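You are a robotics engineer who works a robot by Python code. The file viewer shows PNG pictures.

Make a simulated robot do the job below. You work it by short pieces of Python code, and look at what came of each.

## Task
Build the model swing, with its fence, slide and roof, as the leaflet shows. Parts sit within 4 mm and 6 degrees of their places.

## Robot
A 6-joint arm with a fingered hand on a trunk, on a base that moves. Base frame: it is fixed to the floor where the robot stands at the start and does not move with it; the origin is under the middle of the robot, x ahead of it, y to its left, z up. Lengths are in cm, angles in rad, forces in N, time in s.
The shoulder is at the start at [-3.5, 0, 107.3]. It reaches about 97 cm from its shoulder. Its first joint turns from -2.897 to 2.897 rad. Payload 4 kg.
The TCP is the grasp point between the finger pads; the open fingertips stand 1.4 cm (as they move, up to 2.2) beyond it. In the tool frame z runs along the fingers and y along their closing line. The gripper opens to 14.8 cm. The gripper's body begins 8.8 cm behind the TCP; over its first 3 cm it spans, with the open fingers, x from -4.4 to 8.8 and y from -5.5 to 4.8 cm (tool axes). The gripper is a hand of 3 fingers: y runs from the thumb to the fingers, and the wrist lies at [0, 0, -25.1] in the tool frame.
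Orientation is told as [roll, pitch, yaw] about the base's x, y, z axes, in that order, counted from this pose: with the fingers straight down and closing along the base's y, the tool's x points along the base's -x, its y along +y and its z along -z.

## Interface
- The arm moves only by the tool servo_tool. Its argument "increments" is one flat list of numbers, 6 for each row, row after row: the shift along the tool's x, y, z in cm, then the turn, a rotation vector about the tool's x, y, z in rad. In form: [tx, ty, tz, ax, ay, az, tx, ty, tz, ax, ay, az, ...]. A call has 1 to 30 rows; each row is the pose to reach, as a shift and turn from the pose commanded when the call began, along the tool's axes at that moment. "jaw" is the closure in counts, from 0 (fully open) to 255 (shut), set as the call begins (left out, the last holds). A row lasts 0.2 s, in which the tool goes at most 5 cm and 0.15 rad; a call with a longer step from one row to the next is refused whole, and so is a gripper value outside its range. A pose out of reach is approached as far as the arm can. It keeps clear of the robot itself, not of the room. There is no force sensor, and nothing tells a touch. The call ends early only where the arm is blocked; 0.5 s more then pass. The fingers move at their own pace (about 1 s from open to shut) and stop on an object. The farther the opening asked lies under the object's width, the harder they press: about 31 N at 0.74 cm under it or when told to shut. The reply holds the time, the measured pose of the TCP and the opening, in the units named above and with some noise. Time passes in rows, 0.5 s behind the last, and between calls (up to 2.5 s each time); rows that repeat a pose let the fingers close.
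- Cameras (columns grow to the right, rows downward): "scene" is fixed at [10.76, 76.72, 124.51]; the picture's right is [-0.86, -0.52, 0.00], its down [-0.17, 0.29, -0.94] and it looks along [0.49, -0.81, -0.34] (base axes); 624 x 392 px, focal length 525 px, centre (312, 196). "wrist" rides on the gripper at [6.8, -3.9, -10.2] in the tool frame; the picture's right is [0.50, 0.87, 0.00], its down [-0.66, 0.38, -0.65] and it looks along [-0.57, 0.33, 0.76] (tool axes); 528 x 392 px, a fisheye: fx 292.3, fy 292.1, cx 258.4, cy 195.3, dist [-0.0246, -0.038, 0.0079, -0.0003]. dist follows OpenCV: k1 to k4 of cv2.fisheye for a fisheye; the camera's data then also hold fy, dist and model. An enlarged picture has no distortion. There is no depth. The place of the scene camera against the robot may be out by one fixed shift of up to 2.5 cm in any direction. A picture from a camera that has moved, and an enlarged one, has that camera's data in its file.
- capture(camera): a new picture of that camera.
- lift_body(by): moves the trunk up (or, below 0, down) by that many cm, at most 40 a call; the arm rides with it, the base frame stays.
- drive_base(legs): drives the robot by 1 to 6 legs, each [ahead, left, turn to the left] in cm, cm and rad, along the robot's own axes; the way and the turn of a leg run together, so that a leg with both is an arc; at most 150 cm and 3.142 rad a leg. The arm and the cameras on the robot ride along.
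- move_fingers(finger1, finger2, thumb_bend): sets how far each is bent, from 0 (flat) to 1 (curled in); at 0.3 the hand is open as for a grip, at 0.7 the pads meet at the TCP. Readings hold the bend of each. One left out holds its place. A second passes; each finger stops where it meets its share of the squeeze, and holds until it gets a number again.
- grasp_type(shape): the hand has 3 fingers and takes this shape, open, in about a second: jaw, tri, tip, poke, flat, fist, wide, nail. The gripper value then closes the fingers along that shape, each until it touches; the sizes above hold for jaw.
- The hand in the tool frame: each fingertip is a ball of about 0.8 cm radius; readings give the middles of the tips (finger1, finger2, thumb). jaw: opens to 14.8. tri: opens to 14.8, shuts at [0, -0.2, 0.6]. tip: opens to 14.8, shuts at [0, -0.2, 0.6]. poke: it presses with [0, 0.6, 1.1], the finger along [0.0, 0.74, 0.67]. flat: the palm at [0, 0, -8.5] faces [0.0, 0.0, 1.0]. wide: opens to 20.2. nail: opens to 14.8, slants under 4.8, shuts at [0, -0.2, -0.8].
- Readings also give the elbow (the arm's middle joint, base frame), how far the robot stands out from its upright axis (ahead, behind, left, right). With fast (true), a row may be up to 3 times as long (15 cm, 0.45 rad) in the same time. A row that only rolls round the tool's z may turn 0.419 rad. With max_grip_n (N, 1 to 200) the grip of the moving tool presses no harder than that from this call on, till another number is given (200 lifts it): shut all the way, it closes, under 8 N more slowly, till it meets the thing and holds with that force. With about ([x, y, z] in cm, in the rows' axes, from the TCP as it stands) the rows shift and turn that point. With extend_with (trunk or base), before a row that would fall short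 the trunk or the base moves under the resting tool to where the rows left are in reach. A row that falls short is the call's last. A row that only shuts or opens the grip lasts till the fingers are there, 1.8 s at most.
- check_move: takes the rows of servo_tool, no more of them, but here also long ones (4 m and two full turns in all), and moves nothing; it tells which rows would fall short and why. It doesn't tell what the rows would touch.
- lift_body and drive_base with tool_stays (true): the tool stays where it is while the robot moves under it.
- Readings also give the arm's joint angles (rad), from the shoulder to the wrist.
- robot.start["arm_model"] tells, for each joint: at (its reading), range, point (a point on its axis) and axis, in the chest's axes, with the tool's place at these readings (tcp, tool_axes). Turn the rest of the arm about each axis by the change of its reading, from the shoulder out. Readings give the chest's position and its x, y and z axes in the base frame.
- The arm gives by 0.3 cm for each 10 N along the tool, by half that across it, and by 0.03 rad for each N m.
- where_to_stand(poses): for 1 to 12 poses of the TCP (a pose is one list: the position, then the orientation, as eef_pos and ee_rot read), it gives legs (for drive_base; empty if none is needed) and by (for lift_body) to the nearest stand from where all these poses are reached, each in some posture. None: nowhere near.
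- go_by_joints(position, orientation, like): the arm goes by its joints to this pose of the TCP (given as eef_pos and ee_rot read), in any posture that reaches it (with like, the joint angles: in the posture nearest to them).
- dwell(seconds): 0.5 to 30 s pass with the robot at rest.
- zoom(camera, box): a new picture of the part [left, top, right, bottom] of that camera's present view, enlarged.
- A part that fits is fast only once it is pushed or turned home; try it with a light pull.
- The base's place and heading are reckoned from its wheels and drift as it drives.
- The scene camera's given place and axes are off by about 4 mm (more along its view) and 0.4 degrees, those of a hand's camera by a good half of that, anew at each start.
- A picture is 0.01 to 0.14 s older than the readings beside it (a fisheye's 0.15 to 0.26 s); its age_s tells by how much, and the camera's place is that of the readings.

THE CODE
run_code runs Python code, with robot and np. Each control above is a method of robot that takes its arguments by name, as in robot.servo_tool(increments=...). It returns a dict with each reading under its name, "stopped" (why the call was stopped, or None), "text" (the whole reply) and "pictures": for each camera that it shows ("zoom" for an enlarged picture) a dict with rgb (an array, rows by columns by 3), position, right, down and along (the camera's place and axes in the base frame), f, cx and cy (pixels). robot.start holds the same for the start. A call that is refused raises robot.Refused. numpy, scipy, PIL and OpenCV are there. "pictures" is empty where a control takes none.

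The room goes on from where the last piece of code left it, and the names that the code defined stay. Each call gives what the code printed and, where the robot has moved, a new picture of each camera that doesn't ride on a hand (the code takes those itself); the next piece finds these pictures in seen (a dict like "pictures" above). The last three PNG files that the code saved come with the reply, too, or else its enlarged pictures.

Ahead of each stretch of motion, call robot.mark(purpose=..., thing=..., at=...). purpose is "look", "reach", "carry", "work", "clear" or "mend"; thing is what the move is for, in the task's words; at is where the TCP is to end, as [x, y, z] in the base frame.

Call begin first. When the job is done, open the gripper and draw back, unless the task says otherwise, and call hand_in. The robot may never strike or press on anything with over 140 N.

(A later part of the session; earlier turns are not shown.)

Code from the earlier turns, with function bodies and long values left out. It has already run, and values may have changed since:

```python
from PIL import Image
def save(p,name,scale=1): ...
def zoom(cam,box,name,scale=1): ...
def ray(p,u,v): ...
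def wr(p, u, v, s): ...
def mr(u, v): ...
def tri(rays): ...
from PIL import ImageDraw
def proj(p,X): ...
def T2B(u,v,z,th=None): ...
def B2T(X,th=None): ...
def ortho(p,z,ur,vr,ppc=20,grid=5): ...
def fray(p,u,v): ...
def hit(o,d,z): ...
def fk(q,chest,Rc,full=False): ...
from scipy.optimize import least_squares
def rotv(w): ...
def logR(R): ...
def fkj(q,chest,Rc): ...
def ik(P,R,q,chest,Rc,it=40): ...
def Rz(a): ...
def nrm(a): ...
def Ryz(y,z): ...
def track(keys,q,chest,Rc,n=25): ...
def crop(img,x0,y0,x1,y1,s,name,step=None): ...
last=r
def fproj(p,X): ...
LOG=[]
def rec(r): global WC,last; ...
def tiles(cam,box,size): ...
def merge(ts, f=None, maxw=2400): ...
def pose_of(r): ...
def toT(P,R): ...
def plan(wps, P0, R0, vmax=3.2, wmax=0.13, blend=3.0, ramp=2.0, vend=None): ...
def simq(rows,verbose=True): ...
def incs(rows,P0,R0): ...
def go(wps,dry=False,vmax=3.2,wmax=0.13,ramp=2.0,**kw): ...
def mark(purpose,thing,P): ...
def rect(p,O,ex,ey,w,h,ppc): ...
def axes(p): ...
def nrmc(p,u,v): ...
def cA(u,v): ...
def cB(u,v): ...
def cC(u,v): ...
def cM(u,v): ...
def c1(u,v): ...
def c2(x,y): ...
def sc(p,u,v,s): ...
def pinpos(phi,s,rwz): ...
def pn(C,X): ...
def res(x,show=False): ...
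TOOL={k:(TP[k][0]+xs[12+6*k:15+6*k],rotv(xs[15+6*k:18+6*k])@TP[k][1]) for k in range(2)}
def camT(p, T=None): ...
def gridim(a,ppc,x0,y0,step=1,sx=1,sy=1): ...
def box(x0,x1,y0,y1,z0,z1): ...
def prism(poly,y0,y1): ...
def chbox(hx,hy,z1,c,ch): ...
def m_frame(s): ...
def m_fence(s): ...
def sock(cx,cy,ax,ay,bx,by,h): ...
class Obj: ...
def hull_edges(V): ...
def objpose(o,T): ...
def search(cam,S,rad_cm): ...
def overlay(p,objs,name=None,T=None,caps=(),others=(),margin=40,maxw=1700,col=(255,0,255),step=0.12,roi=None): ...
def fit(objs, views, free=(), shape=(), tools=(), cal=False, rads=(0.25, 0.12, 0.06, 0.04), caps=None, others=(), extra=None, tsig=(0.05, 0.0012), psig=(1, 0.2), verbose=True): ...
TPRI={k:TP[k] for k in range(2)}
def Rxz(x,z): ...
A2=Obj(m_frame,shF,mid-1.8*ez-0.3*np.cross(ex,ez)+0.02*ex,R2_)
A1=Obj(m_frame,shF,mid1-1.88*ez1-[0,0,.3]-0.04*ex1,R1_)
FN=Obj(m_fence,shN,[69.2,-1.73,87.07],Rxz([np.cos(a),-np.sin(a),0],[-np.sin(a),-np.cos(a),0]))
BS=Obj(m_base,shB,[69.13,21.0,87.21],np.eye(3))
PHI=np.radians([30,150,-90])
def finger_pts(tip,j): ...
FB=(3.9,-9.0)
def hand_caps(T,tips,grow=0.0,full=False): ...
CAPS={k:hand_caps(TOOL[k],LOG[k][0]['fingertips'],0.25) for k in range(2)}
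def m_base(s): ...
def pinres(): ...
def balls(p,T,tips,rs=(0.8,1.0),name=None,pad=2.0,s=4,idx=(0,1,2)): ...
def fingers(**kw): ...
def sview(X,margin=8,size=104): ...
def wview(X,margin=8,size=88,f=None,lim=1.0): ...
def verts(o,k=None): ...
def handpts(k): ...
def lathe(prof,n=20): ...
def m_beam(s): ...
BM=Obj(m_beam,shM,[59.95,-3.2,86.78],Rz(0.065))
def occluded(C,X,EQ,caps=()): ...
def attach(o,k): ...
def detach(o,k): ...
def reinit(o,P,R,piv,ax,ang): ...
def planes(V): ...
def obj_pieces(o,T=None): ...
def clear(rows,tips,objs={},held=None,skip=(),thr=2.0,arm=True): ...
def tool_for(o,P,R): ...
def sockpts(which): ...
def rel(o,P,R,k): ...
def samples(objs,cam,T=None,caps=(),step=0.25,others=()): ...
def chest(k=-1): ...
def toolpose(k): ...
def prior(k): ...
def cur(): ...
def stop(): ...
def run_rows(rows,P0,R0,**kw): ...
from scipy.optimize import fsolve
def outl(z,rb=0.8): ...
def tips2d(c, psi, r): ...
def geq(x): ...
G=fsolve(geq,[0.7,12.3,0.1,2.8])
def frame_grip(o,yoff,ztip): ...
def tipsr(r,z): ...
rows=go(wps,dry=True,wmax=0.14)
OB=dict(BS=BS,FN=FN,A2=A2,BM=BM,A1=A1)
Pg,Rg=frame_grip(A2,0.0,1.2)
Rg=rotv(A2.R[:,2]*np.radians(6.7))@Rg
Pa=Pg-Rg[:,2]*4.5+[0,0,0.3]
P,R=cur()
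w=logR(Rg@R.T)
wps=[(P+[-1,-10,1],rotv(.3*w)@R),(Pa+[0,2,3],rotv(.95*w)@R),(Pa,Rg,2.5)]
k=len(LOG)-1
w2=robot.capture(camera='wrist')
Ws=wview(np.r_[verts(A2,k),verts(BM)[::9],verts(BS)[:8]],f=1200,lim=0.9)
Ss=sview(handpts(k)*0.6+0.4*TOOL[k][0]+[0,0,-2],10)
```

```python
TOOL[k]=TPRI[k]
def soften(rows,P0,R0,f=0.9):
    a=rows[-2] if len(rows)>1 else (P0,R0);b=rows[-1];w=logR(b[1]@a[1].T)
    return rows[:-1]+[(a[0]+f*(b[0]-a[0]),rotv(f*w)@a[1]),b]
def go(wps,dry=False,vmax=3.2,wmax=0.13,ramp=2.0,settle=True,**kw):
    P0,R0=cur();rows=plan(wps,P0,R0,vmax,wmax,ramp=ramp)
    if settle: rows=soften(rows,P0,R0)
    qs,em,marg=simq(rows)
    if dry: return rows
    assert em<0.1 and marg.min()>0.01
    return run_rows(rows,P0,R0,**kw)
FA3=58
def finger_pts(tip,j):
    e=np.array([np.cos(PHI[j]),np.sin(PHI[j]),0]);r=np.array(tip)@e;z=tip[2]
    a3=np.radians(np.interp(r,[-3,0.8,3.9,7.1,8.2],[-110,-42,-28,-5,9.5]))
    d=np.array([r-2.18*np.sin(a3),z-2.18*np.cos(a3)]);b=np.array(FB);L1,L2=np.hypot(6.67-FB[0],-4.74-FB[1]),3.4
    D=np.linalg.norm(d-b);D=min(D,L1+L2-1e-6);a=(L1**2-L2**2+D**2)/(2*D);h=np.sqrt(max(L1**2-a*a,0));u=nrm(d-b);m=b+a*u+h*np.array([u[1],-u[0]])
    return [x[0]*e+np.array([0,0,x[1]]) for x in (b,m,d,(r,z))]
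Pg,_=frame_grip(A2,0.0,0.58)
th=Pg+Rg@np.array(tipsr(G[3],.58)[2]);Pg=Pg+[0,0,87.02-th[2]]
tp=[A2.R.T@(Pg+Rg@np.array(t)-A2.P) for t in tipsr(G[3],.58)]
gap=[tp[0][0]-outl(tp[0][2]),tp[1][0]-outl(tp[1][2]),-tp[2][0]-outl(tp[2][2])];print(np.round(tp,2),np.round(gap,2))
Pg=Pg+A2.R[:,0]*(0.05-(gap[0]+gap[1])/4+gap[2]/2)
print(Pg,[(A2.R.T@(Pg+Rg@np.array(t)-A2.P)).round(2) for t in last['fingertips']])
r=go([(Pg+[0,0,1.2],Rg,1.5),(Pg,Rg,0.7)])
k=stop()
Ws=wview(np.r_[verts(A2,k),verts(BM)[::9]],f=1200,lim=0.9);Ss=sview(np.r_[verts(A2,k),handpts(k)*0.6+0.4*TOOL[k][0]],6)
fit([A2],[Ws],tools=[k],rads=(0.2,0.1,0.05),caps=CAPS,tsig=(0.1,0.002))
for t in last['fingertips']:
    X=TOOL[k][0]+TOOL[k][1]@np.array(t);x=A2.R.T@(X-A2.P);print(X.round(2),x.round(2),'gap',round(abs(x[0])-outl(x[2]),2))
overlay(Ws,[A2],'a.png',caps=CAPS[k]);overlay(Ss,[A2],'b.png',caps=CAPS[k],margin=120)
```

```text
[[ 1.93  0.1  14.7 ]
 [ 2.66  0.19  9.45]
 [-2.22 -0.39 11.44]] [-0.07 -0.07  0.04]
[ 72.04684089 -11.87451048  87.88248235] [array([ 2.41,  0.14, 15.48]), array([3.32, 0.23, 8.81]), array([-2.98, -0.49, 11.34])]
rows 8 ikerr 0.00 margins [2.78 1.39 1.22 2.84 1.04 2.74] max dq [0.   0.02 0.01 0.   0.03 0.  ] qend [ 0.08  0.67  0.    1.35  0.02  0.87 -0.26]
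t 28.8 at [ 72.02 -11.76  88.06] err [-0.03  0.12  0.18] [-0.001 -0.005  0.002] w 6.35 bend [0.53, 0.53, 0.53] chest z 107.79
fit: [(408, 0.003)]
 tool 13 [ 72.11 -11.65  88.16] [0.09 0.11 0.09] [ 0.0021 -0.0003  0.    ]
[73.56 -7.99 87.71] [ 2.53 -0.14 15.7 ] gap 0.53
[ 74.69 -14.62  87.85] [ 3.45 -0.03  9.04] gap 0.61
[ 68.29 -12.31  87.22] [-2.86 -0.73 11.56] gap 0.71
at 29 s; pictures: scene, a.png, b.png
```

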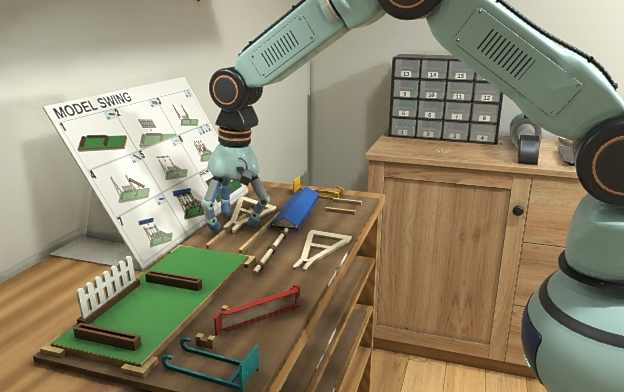

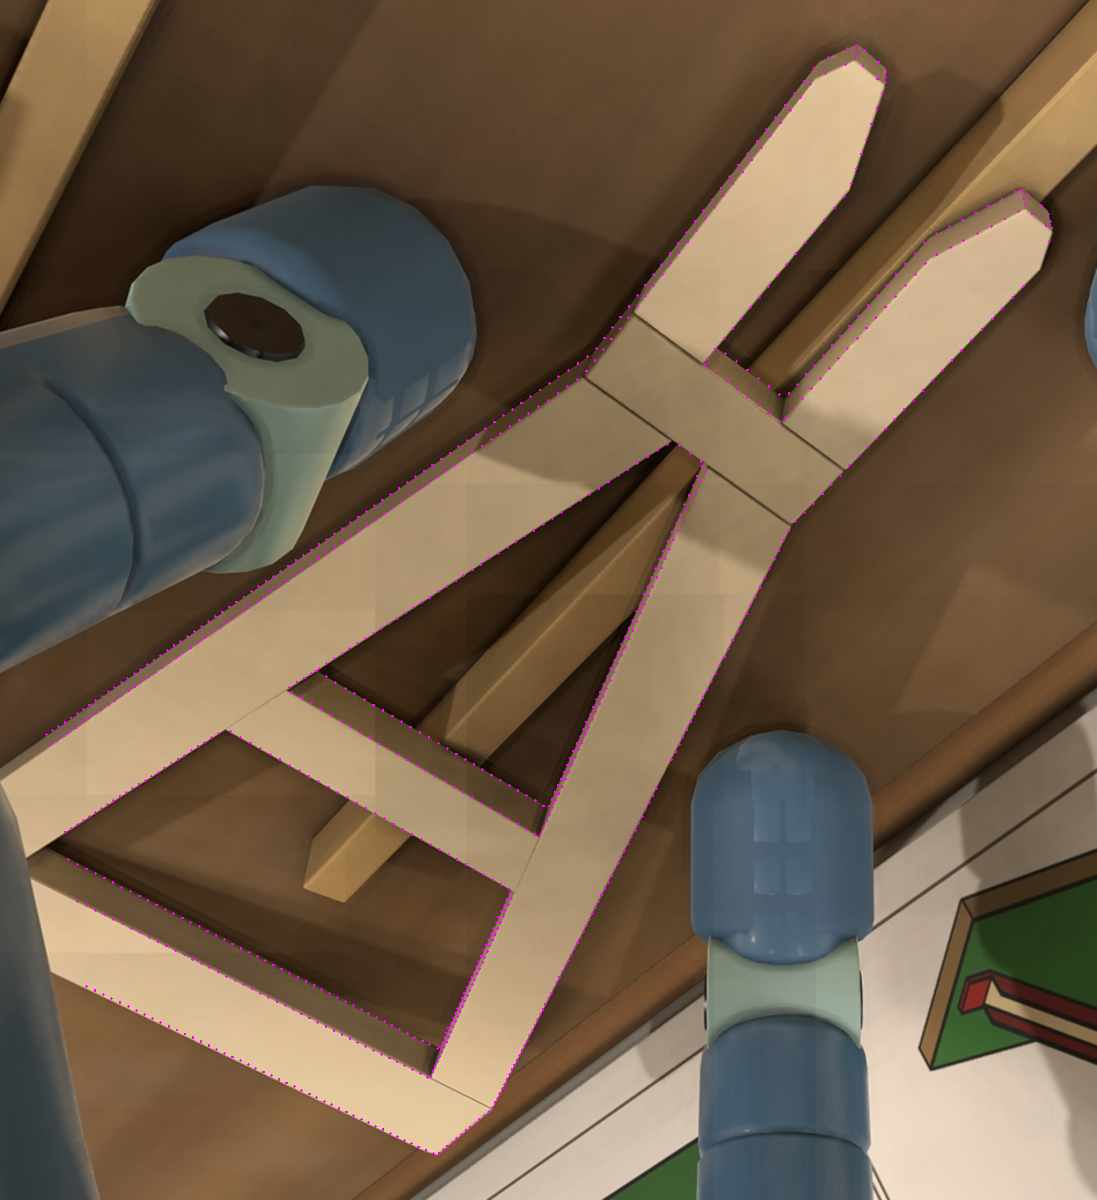

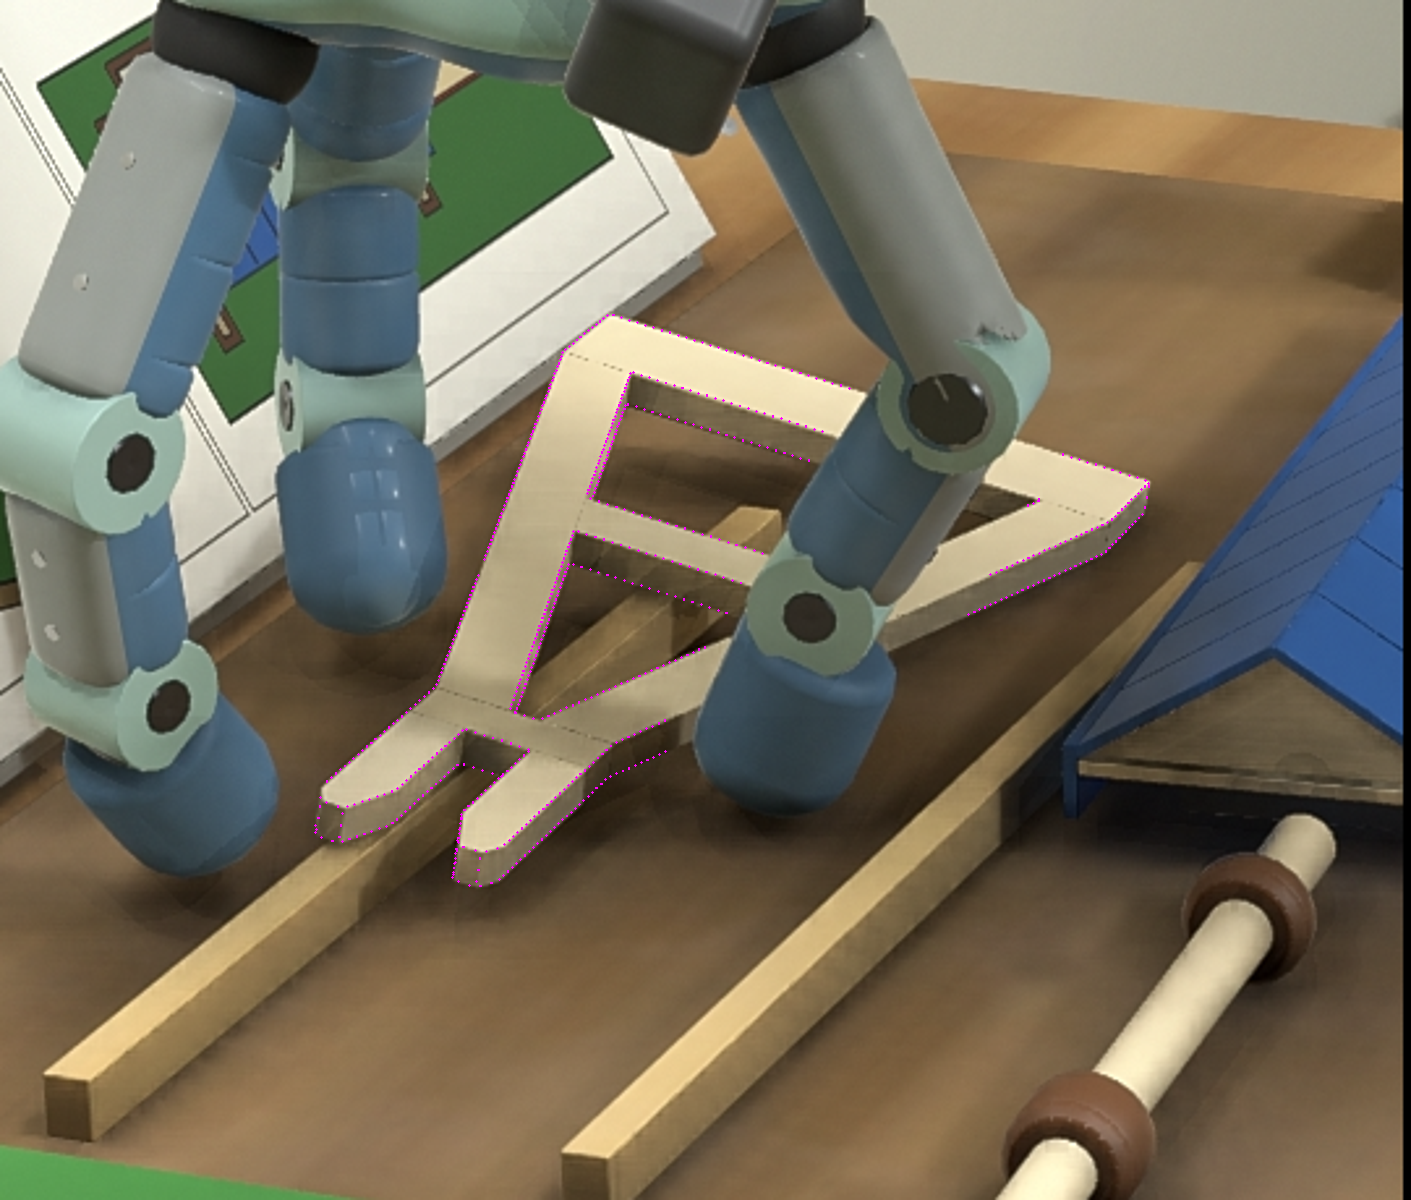

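```python
P,R=cur()
r=go([(P+[-0.02,-0.2,-0.24],R,0.3)],ramp=0.3,settle=False)
def grip(jaw,n=3,**kw):
    r=robot.servo_tool(increments=[0.0]*6*n,jaw=jaw,**kw);rec(r);print('t',r['t'],r['stopped'],'w',r['width'],r['bend'],r['fingertips']);return r
r=grip(255,1,max_grip_n=10)
k=stop()
Ws=wview(np.r_[verts(A2,k),verts(BM)[::9]],f=1200,lim=0.9);Ss=sview(np.r_[verts(A2,k),handpts(k)*0.6+0.4*TOOL[k][0]],6)
fit([A2],[Ws,Ss],free=[A2],tools=[k],rads=(0.3,0.2,0.1,0.05),caps=CAPS,tsig=(0.1,0.002))
for t in last['fingertips']:
    X=TOOL[k][0]+TOOL[k][1]@np.array(t);x=A2.R.T@(X-A2.P);print(X.round(2),x.round(2),'gap',round(abs(x[0])-outl(x[2]),2))
overlay(Ws,[A2],'a.png',caps=CAPS[k]);overlay(Ss,[A2],'b.png',caps=CAPS[k],margin=120)
```

```text
rows 2 ikerr 0.00 margins [2.78 1.4  1.21 2.84 1.14 2.73] max dq [0. 0. 0. 0. 0. 0.] qend [ 0.08  0.66  0.    1.35  0.02  0.86 -0.27]
t 29.6 at [ 72.03 -11.93  87.91] err [-0.05 -0.08 -0.  ] [-0.001  0.002 -0.   ] w 6.37 bend [0.53, 0.53, 0.53] chest z 107.79
t 30.9 None w 3.89 [0.6, 0.59, 0.59] [[2.19, 1.29, 0.6], [-2.45, 1.44, 0.52], [0.01, -2.93, 0.67]]
fit: [(301, 0.003), (288, 0.004)]
 obj [ 72.06 -24.    87.2 ] axes [[0.986, 0.055, 0.156], [0.157, -0.002, -0.988], [-0.054, 0.998, -0.011]] sd [0.036 0.075 0.031 0.001 0.002 0.001]
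 tool 15 [ 72.05 -11.98  87.89] [ 0.   -0.03  0.02] [-0.0005  0.0015  0.0044]
[72.98 -9.6  87.36] [ 1.73 -0.05 14.32] gap -0.27
[ 73.93 -14.14  87.55] [ 2.45 -0.07  9.74] gap -0.2
[ 69.23 -12.49  86.97] [-2.19 -0.24 11.65] gap 0.06
at 31 s; pictures: scene, a.png, b.png
```

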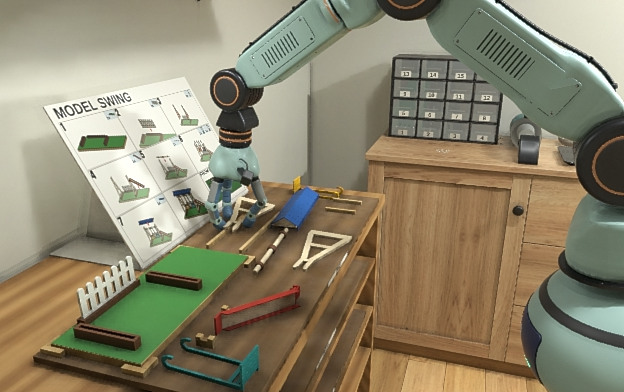

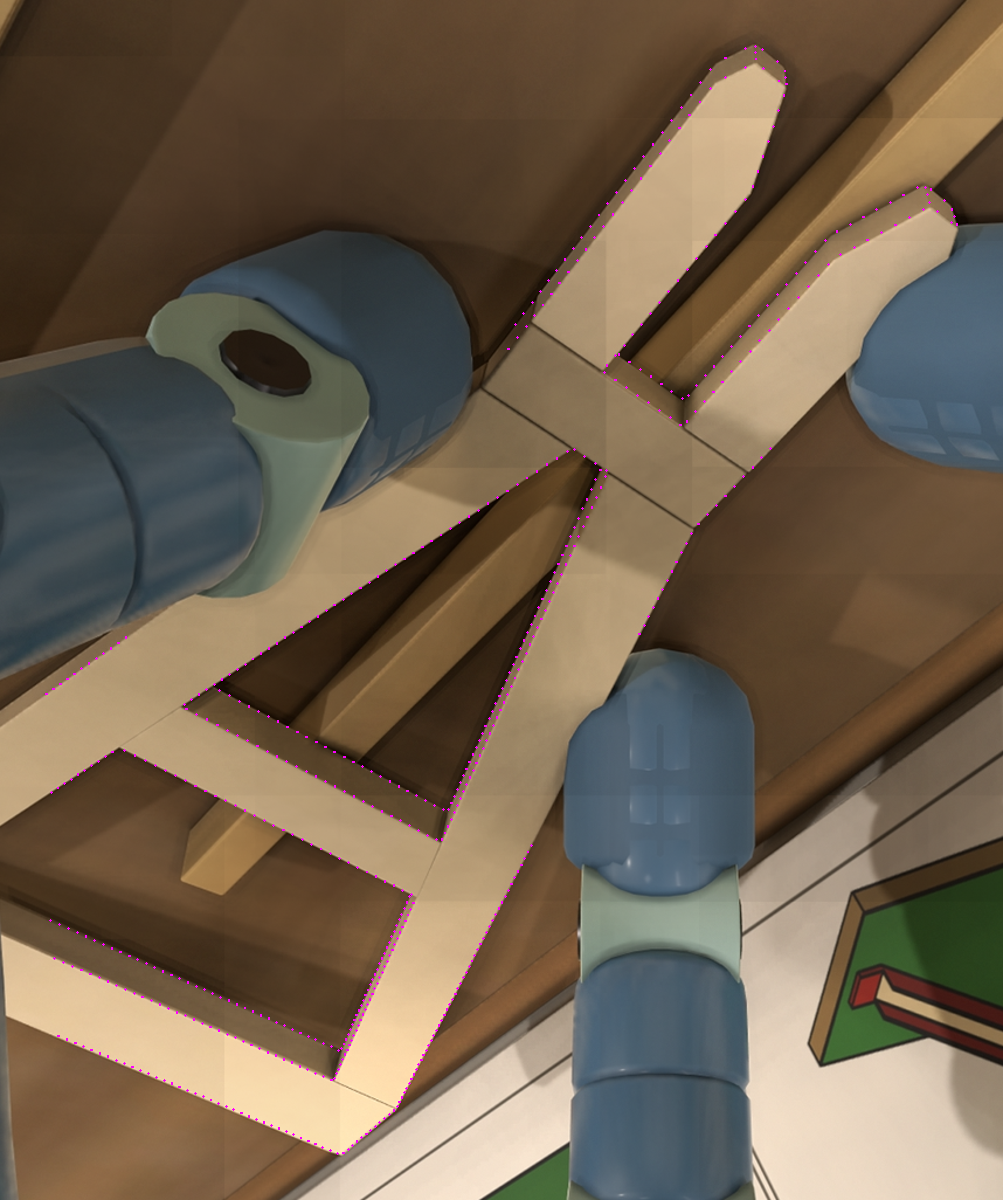

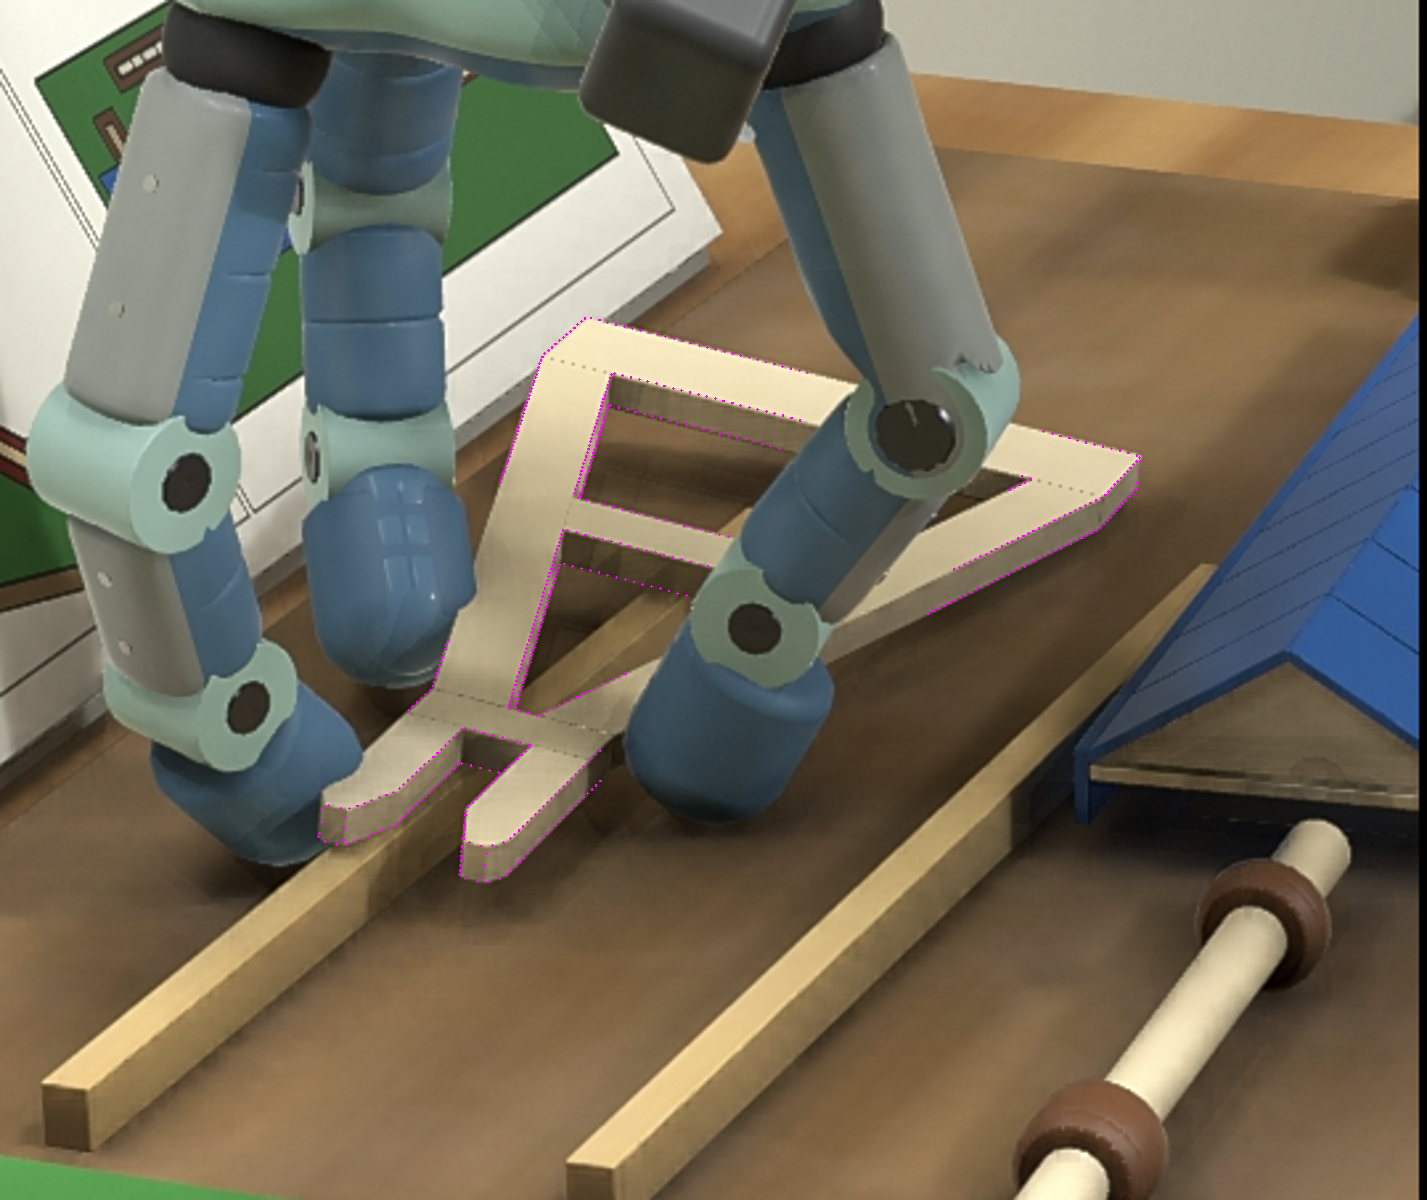

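```python
attach(A2,k);print(A2.P.round(2),A2.R.round(3))
PL=BS.P+BS.R@np.array([0,7.5,0]);PR=BS.P+BS.R@np.array([0,-7.5,0]);RA=BS.R.copy()
Pt,Rt=tool_for(A2,PL+[0,0,2.3],RA);print(Pt,Rt.T.round(2))
P,R=cur();w=logR(Rt@R.T)
wps=[(P+[0,0,3.5],R,1.6),(P+[-1,9,11],rotv(.25*w)@R),(Pt+[0,-5,2.6],rotv(.93*w)@R),(Pt+[0,0,1.0],Rt,2.2),(Pt,Rt,1.0)]
rows=go(wps,dry=True,wmax=0.12)
OB=dict(BS=BS,FN=FN,BM=BM,A1=A1)
clear(rows[1:],last['fingertips'],OB,A2,thr=4)
print(robot.check_move(increments=incs(rows[:30],P,R))['text'][:200])
```

```text
[-11.82  -2.16   0.73] [[-0.121 -0.011  0.993]
 [ 0.99   0.067  0.121]
 [-0.068  0.998  0.002]]
[ 69.8180989   27.94173318 101.56493569] [[-0.12 -0.01  0.99]
 [ 0.99  0.07  0.12]
 [-0.07  1.    0.  ]]
rows 22 ikerr 0.00 margins [2.71 1.15 1.19 1.25 0.52 2.14] max dq [0.03 0.04 0.02 0.12 0.06 0.05] qend [-0.16  0.91  0.    1.22  1.61  1.49 -0.86]
clearance: {('tray', 'hand'): (1.58, 0, 'f2.2'), ('tray', 'held'): (1.73, 0, 'held'), ('table', 'hand'): (2.74, 0, 'f2.2'), ('table', 'held'): (2.89, 0, 'held'), ('leaflet', 'held'): (3.91, 0, 'held'), ('roof', 'hand'): (1.0, 0, 'f2.1'), ('roof', 'held'): (2.12, 2, 'held'), ('rails', 'hand'): (1.14, 0, 'f0.2'), ('rails', 'held'): (1.22, 0, 'held'), ('plate', 'held'): (2.35, 20, 'held'), ('BS', 'held'): (0.9, 20, 'held'), ('FN', 'held'): (0.86, 13, 'held'), ('FN', 'hand'): (3.49, 20, 'f1.0')}
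every row is in reach
fingertips at the last pose, as now bent (base frame): [[62.5, 44.0, 103.9], [63.1, 44.2, 99.3], [58.7, 42.9, 101.2]]
at 31 s; pictures: scene
```

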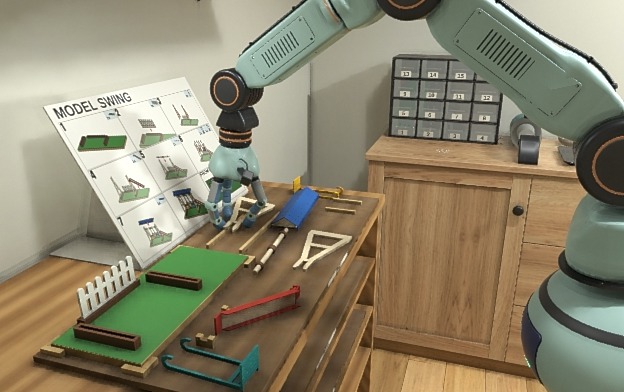

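```python
wps=[(P+[0,0,3.5],R,1.6),(P+[-2.5,9,11.5],rotv(.25*w)@R),(Pt+[-1.8,-5,3.0],rotv(.93*w)@R),(Pt+[0,0,1.0],Rt,2.2),(Pt,Rt,0.8)]
rows=go(wps,dry=True,wmax=0.12);clear(rows[2:],last['fingertips'],OB,A2,thr=2.5)
mark('carry','frame',Pt-[0,0,2.3])
r=go(wps,wmax=0.12);print(last['fingertips'])
def look_held(o,near,static,rads=(0.3,0.15,0.06),f=1200,lim=0.95,show=True,tsig=(0.1,0.002),others=()):
    k=stop()
    Ws=wview(np.r_[verts(o,k),near],f=f,lim=lim);Ss=sview(np.r_[verts(o,k),near],10)
    fit([o]+static,[Ws,(Ss,[o])],free=[o],tools=[k],rads=rads,caps=CAPS,tsig=tsig,others=others)
    if show: overlay(Ss,[o]+static,'b.png',caps=CAPS[k],margin=100);overlay(Ws,[o]+static,'a.png',caps=CAPS[k],margin=100)
    return k,Ws,Ss
k,Ws,Ss=look_held(A2,np.r_[sockpts('L'),verts(FN)],[BS,FN])
rel(A2,PL,RA,k)
```

```text
rows 22 ikerr 0.00 margins [2.71 1.15 1.18 1.25 0.52 2.14] max dq [0.04 0.06 0.05 0.12 0.06 0.06] qend [-0.16  0.91  0.    1.22  1.61  1.49 -0.86]
clearance: {('roof', 'hand'): (1.83, 0, 'f2.2'), ('roof', 'held'): (1.87, 1, 'held'), ('rails', 'hand'): (2.48, 0, 'f2.2'), ('rails', 'held'): (2.48, 0, 'held'), ('FN', 'held'): (1.46, 16, 'held'), ('BS', 'held'): (0.9, 19, 'held'), ('plate', 'held'): (2.35, 19, 'held')}
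rows 22 ikerr 0.00 margins [2.71 1.15 1.18 1.25 0.52 2.14] max dq [0.04 0.06 0.05 0.12 0.06 0.06] qend [-0.16  0.91  0.    1.22  1.61  1.49 -0.86]
t 35.5 at [ 69.96  27.9  101.45] err [ 0.14 -0.04 -0.12] [ 0.002 -0.002 -0.005] w 2.26 bend [0.7, 0.71, 0.59] chest z 107.79
[[0.62, 0.58, 0.47], [-0.51, 0.37, 0.47], [-0.03, -3.03, 0.62]]
fit: [(270, 0.007), (106, 0.016)]
 obj [-12.05  -2.31   0.83] axes [[-0.12, 0.991, -0.061], [-0.009, 0.06, 0.998], [0.993, 0.121, 0.001]] sd [0.025 0.017 0.016 0.003 0.002 0.002]
 tool 16 [ 69.95  27.96 101.64] [-0.    0.06  0.19] [ 0.0001  0.0017 -0.0001]
offset [0.019 0.139 2.123] rot(deg) [ 0.21 -0.07  0.1 ]
at 36 s; pictures: scene, b.png, a.png
```

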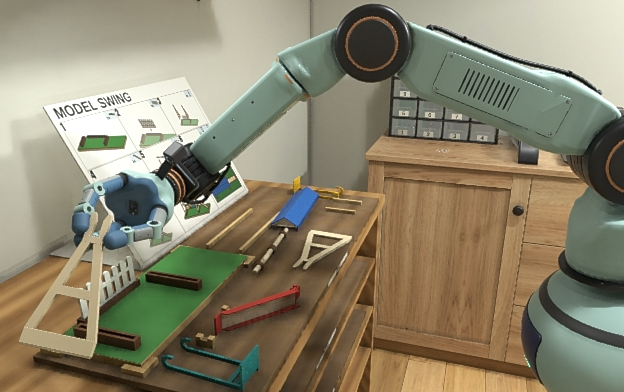

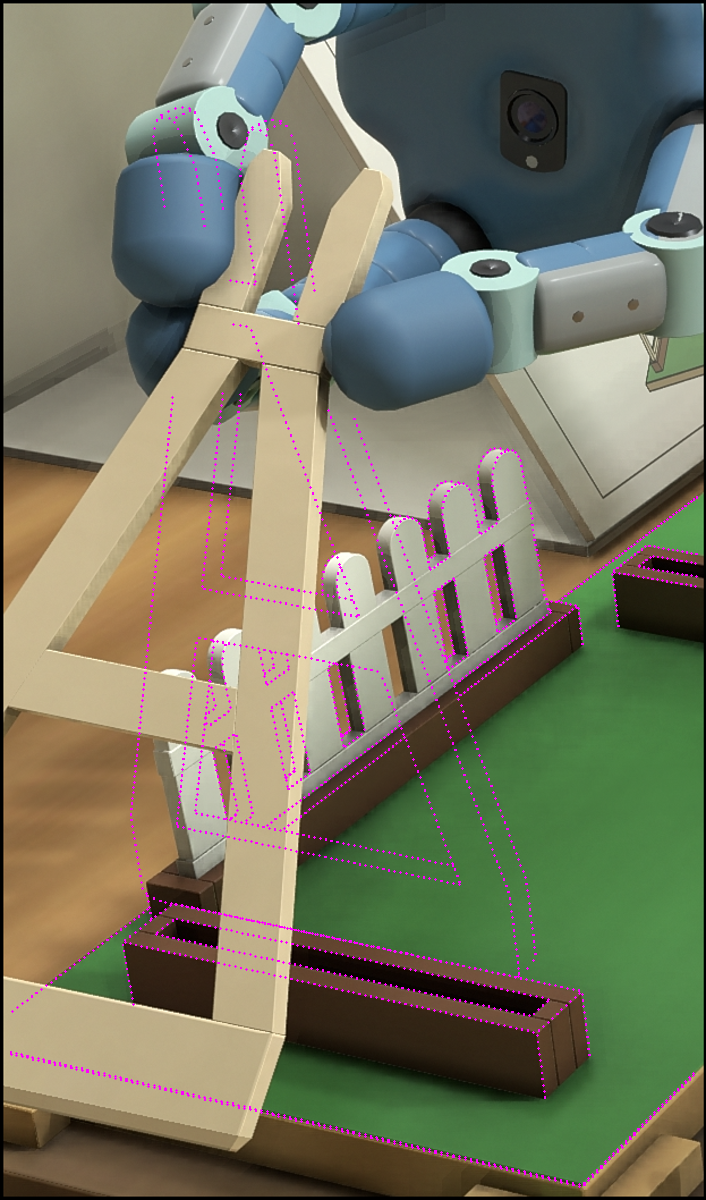

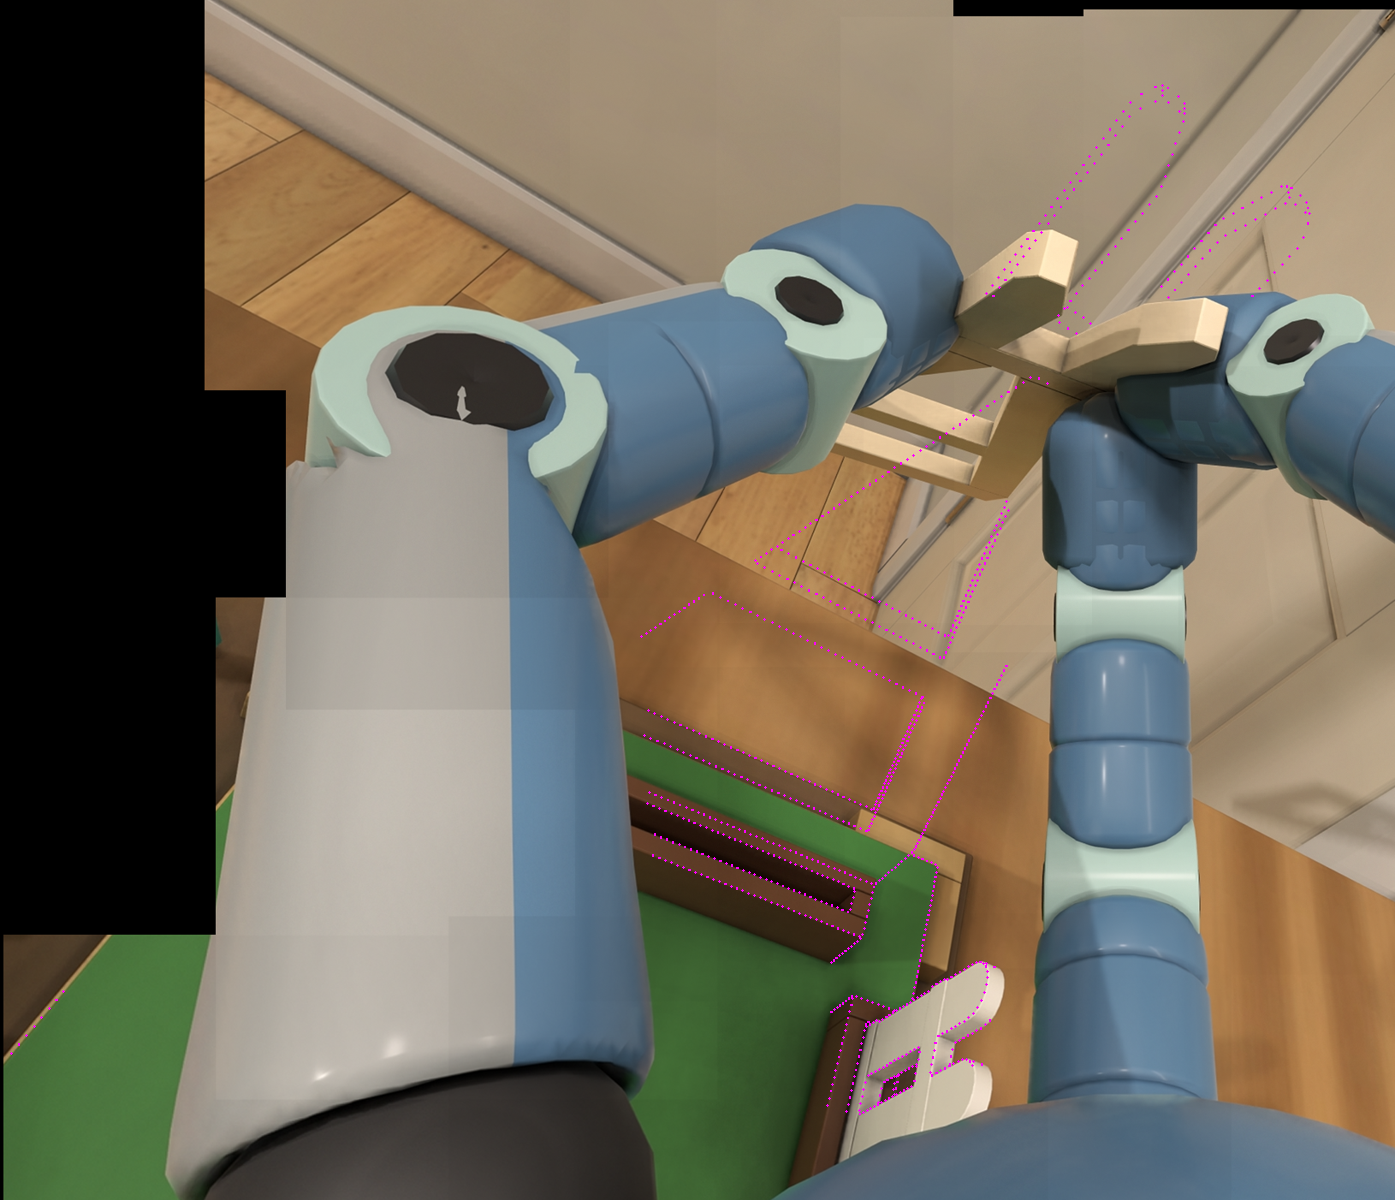

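```python
k=stop()
A2.R=rotv([0,np.radians(40),0])@np.array([[0,1,0],[0,0,1],[1,0,0.]]).T
A2.P=np.array([0,-1.25,0.55])-12.6*A2.R[:,2]
print(A2.P,A2.R)
Ss=sview(np.r_[verts(A2,k),sockpts('L')],20);Ws=wview(np.r_[verts(A2,k),sockpts('L')],f=1200,lim=.95)
c_=camT(Ss);print(Ss['rgb'].shape,Ws['rgb'].shape)
im=Image.fromarray(Ss['rgb']);d=ImageDraw.Draw(im)
for x,y in proj(c_,samples([A2],c_,TOOL[k],step=.15)[:,5:8]): d.ellipse([x-.7,y-.7,x+.7,y+.7],fill=(255,0,255))
im.save('a.png')
overlay(Ws,[A2],'b.png',margin=100)
```

```text
[-9.65215998 -1.25        8.64912388] [[ 0.          0.64278761  0.76604444]
 [ 1.          0.          0.        ]
 [ 0.          0.76604444 -0.64278761]]
(1226, 1037, 3) (1299, 1256, 3)
at 36 s; pictures: a.png, b.png
```

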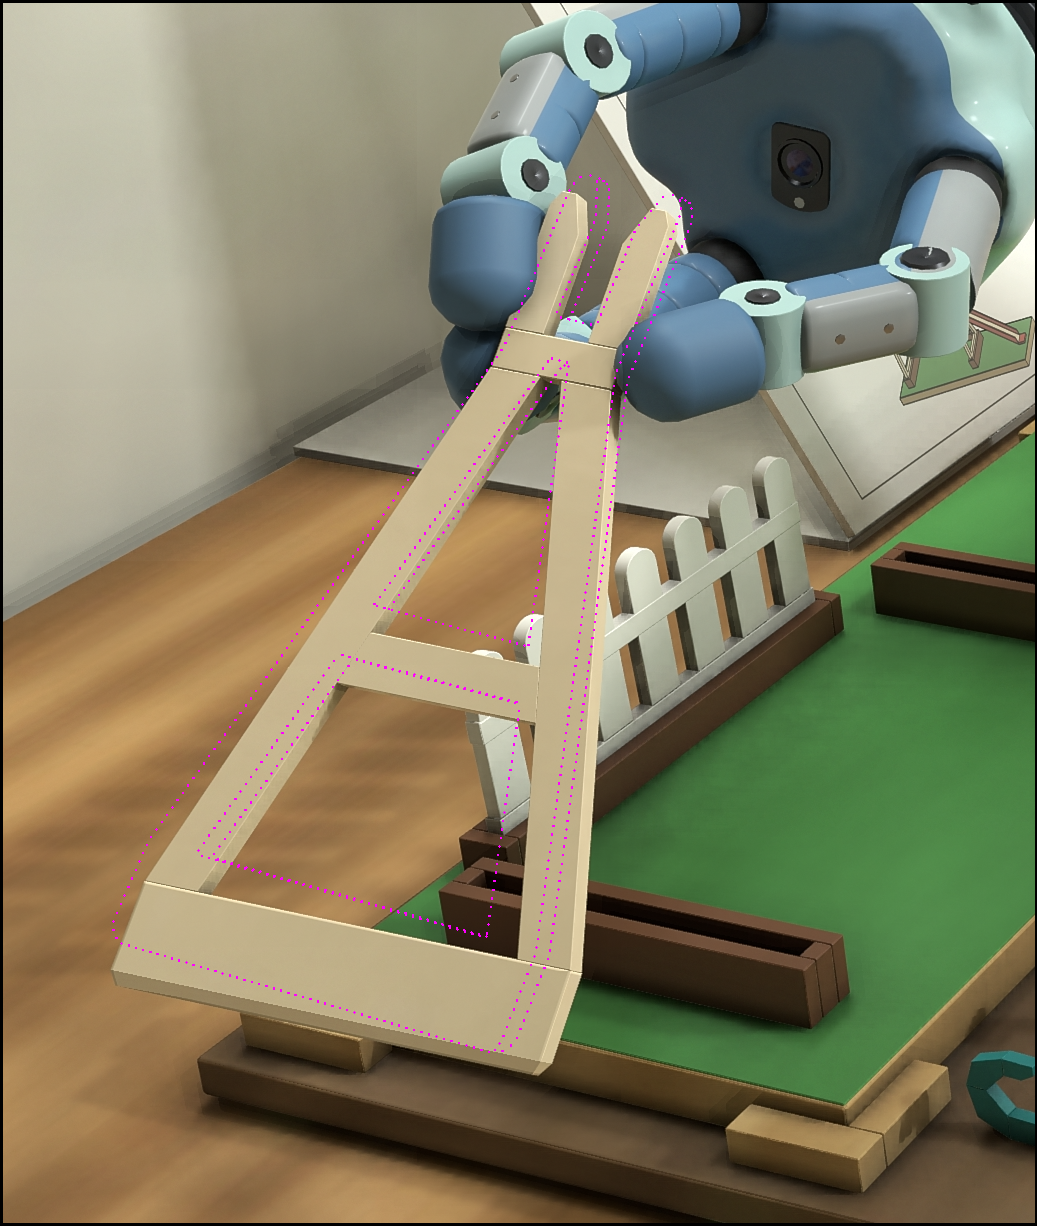

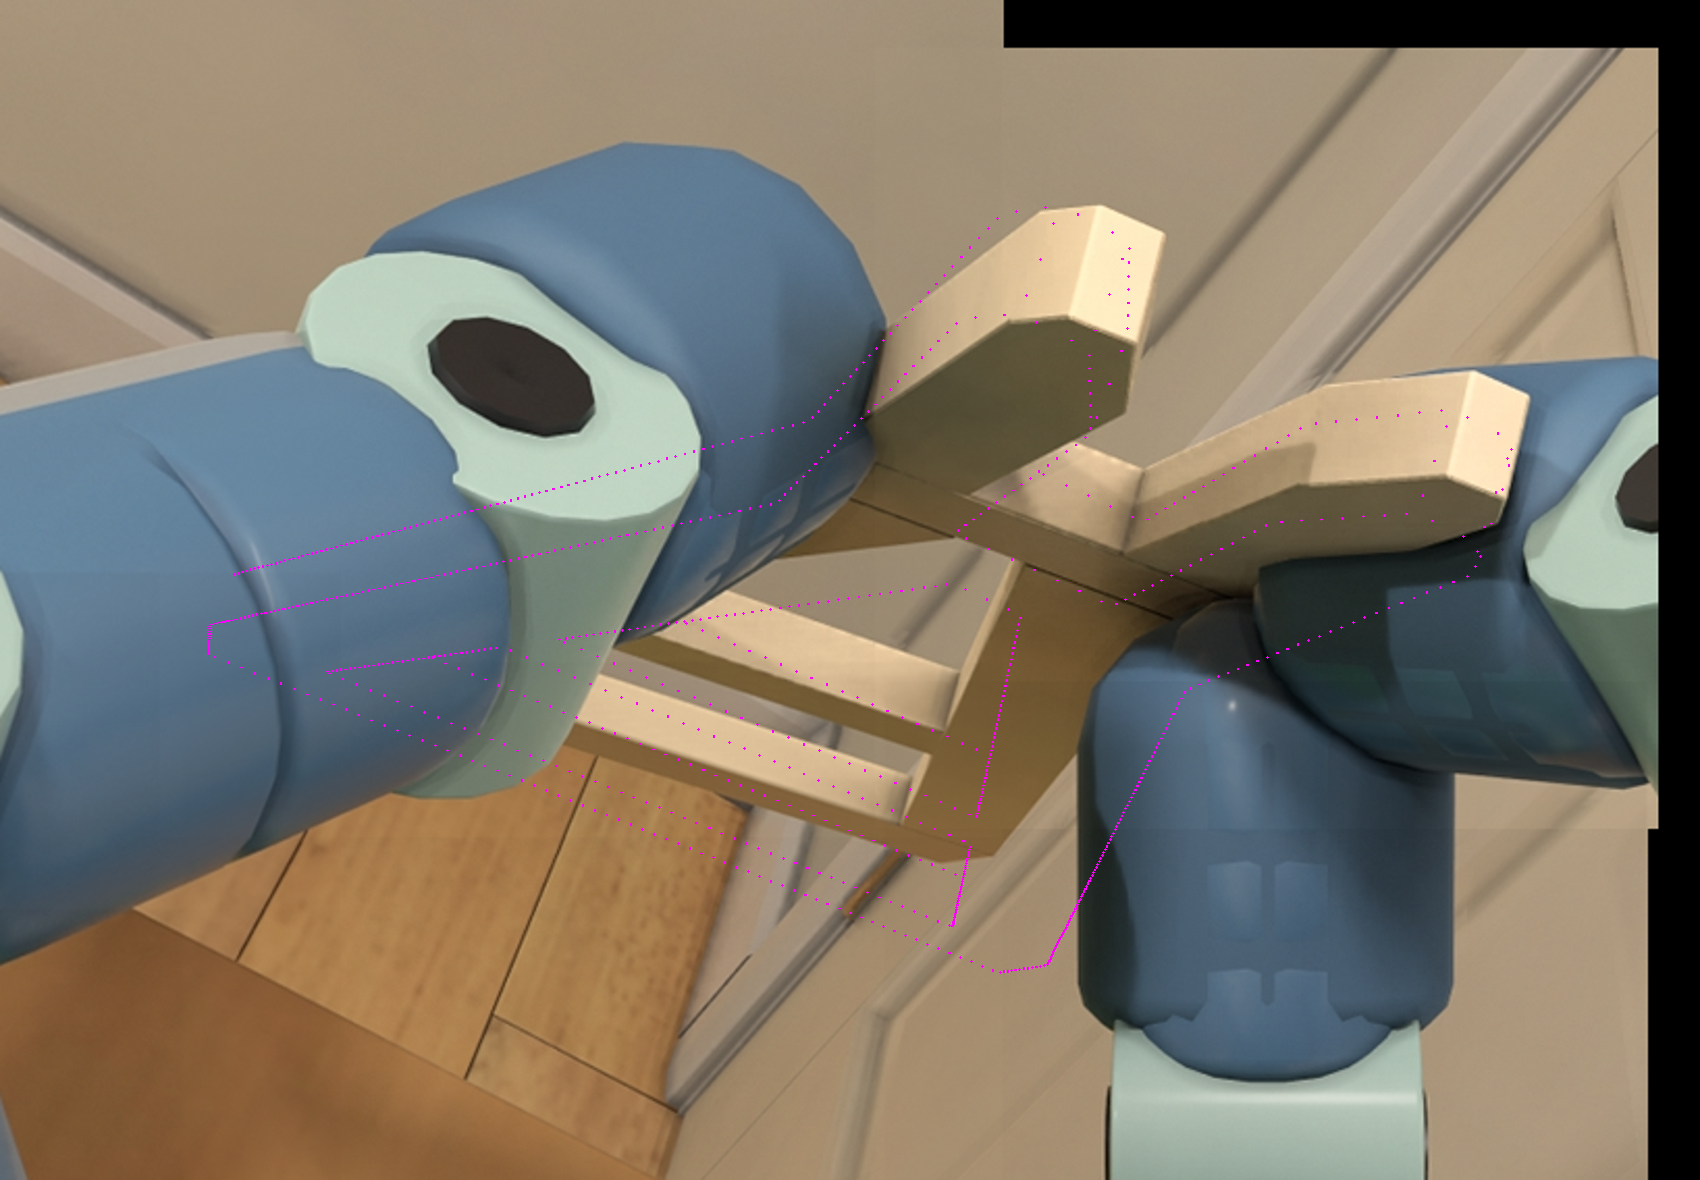

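```python
def pnp(o,p,pairs,k=None):
    c_=camT(p);P0,R0=o.P.copy(),o.R.copy()
    def f(x):
        o.P=P0+x[:3];o.R=rotv(x[3:])@R0;P,R=objpose(o,TOOL.get(k))
        return np.r_[np.concatenate([proj(c_,P+R@np.array(a,float))-.5-np.array(b) for a,b in pairs]),x[:3]*.5,x[3:]*2]
    s=least_squares(f,np.zeros(6));print('pnp res',f(s.x)[:-6].round(0))
pnp(A2,Ss,[((4,.24,1.8),(147,882)),((-4,.24,1.8),(572,971)),((1.2,.24,12),(491,366)),((-1.2,.24,12),(610,389)),((1.9,.24,5.8),(338,684)),((-1.9,.24,5.8),(536,722)),((1.63,.24,6.8),(372,632)),((1.05,.24,15.6),(563,191))],k)
fit([A2,BS,FN],[Ws,(Ss,[A2])],free=[A2],tools=[k],rads=(0.3,0.2,0.1,0.05),caps=CAPS,tsig=(0.1,0.002))
for t in last['fingertips']: print((A2.R.T@(np.array(t)-A2.P)).round(2))
rel(A2,PL,RA,k)
overlay(Ss,[A2],'a.png',margin=60,caps=CAPS[k]);overlay(Ws,[A2],'b.png',margin=100)
Hs=zoom('scene',[70,190,140,260],'c.png',2.5)
```

```text
pnp res [ 0.  0. -0. -1. -0.  1.  2.  0.  0. -1. -0.  1. -0.  0. -1. -1.]
fit: [(357, 0.01), (403, 0.005)]
 obj [-9.45 -2.14  9.15] axes [[0.008, 0.993, 0.114], [0.657, -0.091, 0.748], [0.753, 0.069, -0.654]] sd [0.025 0.011 0.032 0.002 0.001 0.002]
 tool 16 [ 69.93  28.05 101.43] [-0.03  0.15 -0.02] [ 0.0014 -0.0063  0.003 ]
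[ 1.8  -0.12 13.45]
[ 1.58 -0.84 12.58]
[-1.78 -0.11 12.61]
offset [-0.649  8.518  4.56 ] rot(deg) [41.08 -3.82 12.79]
at 36 s; pictures: a.png, b.png, c.png
```

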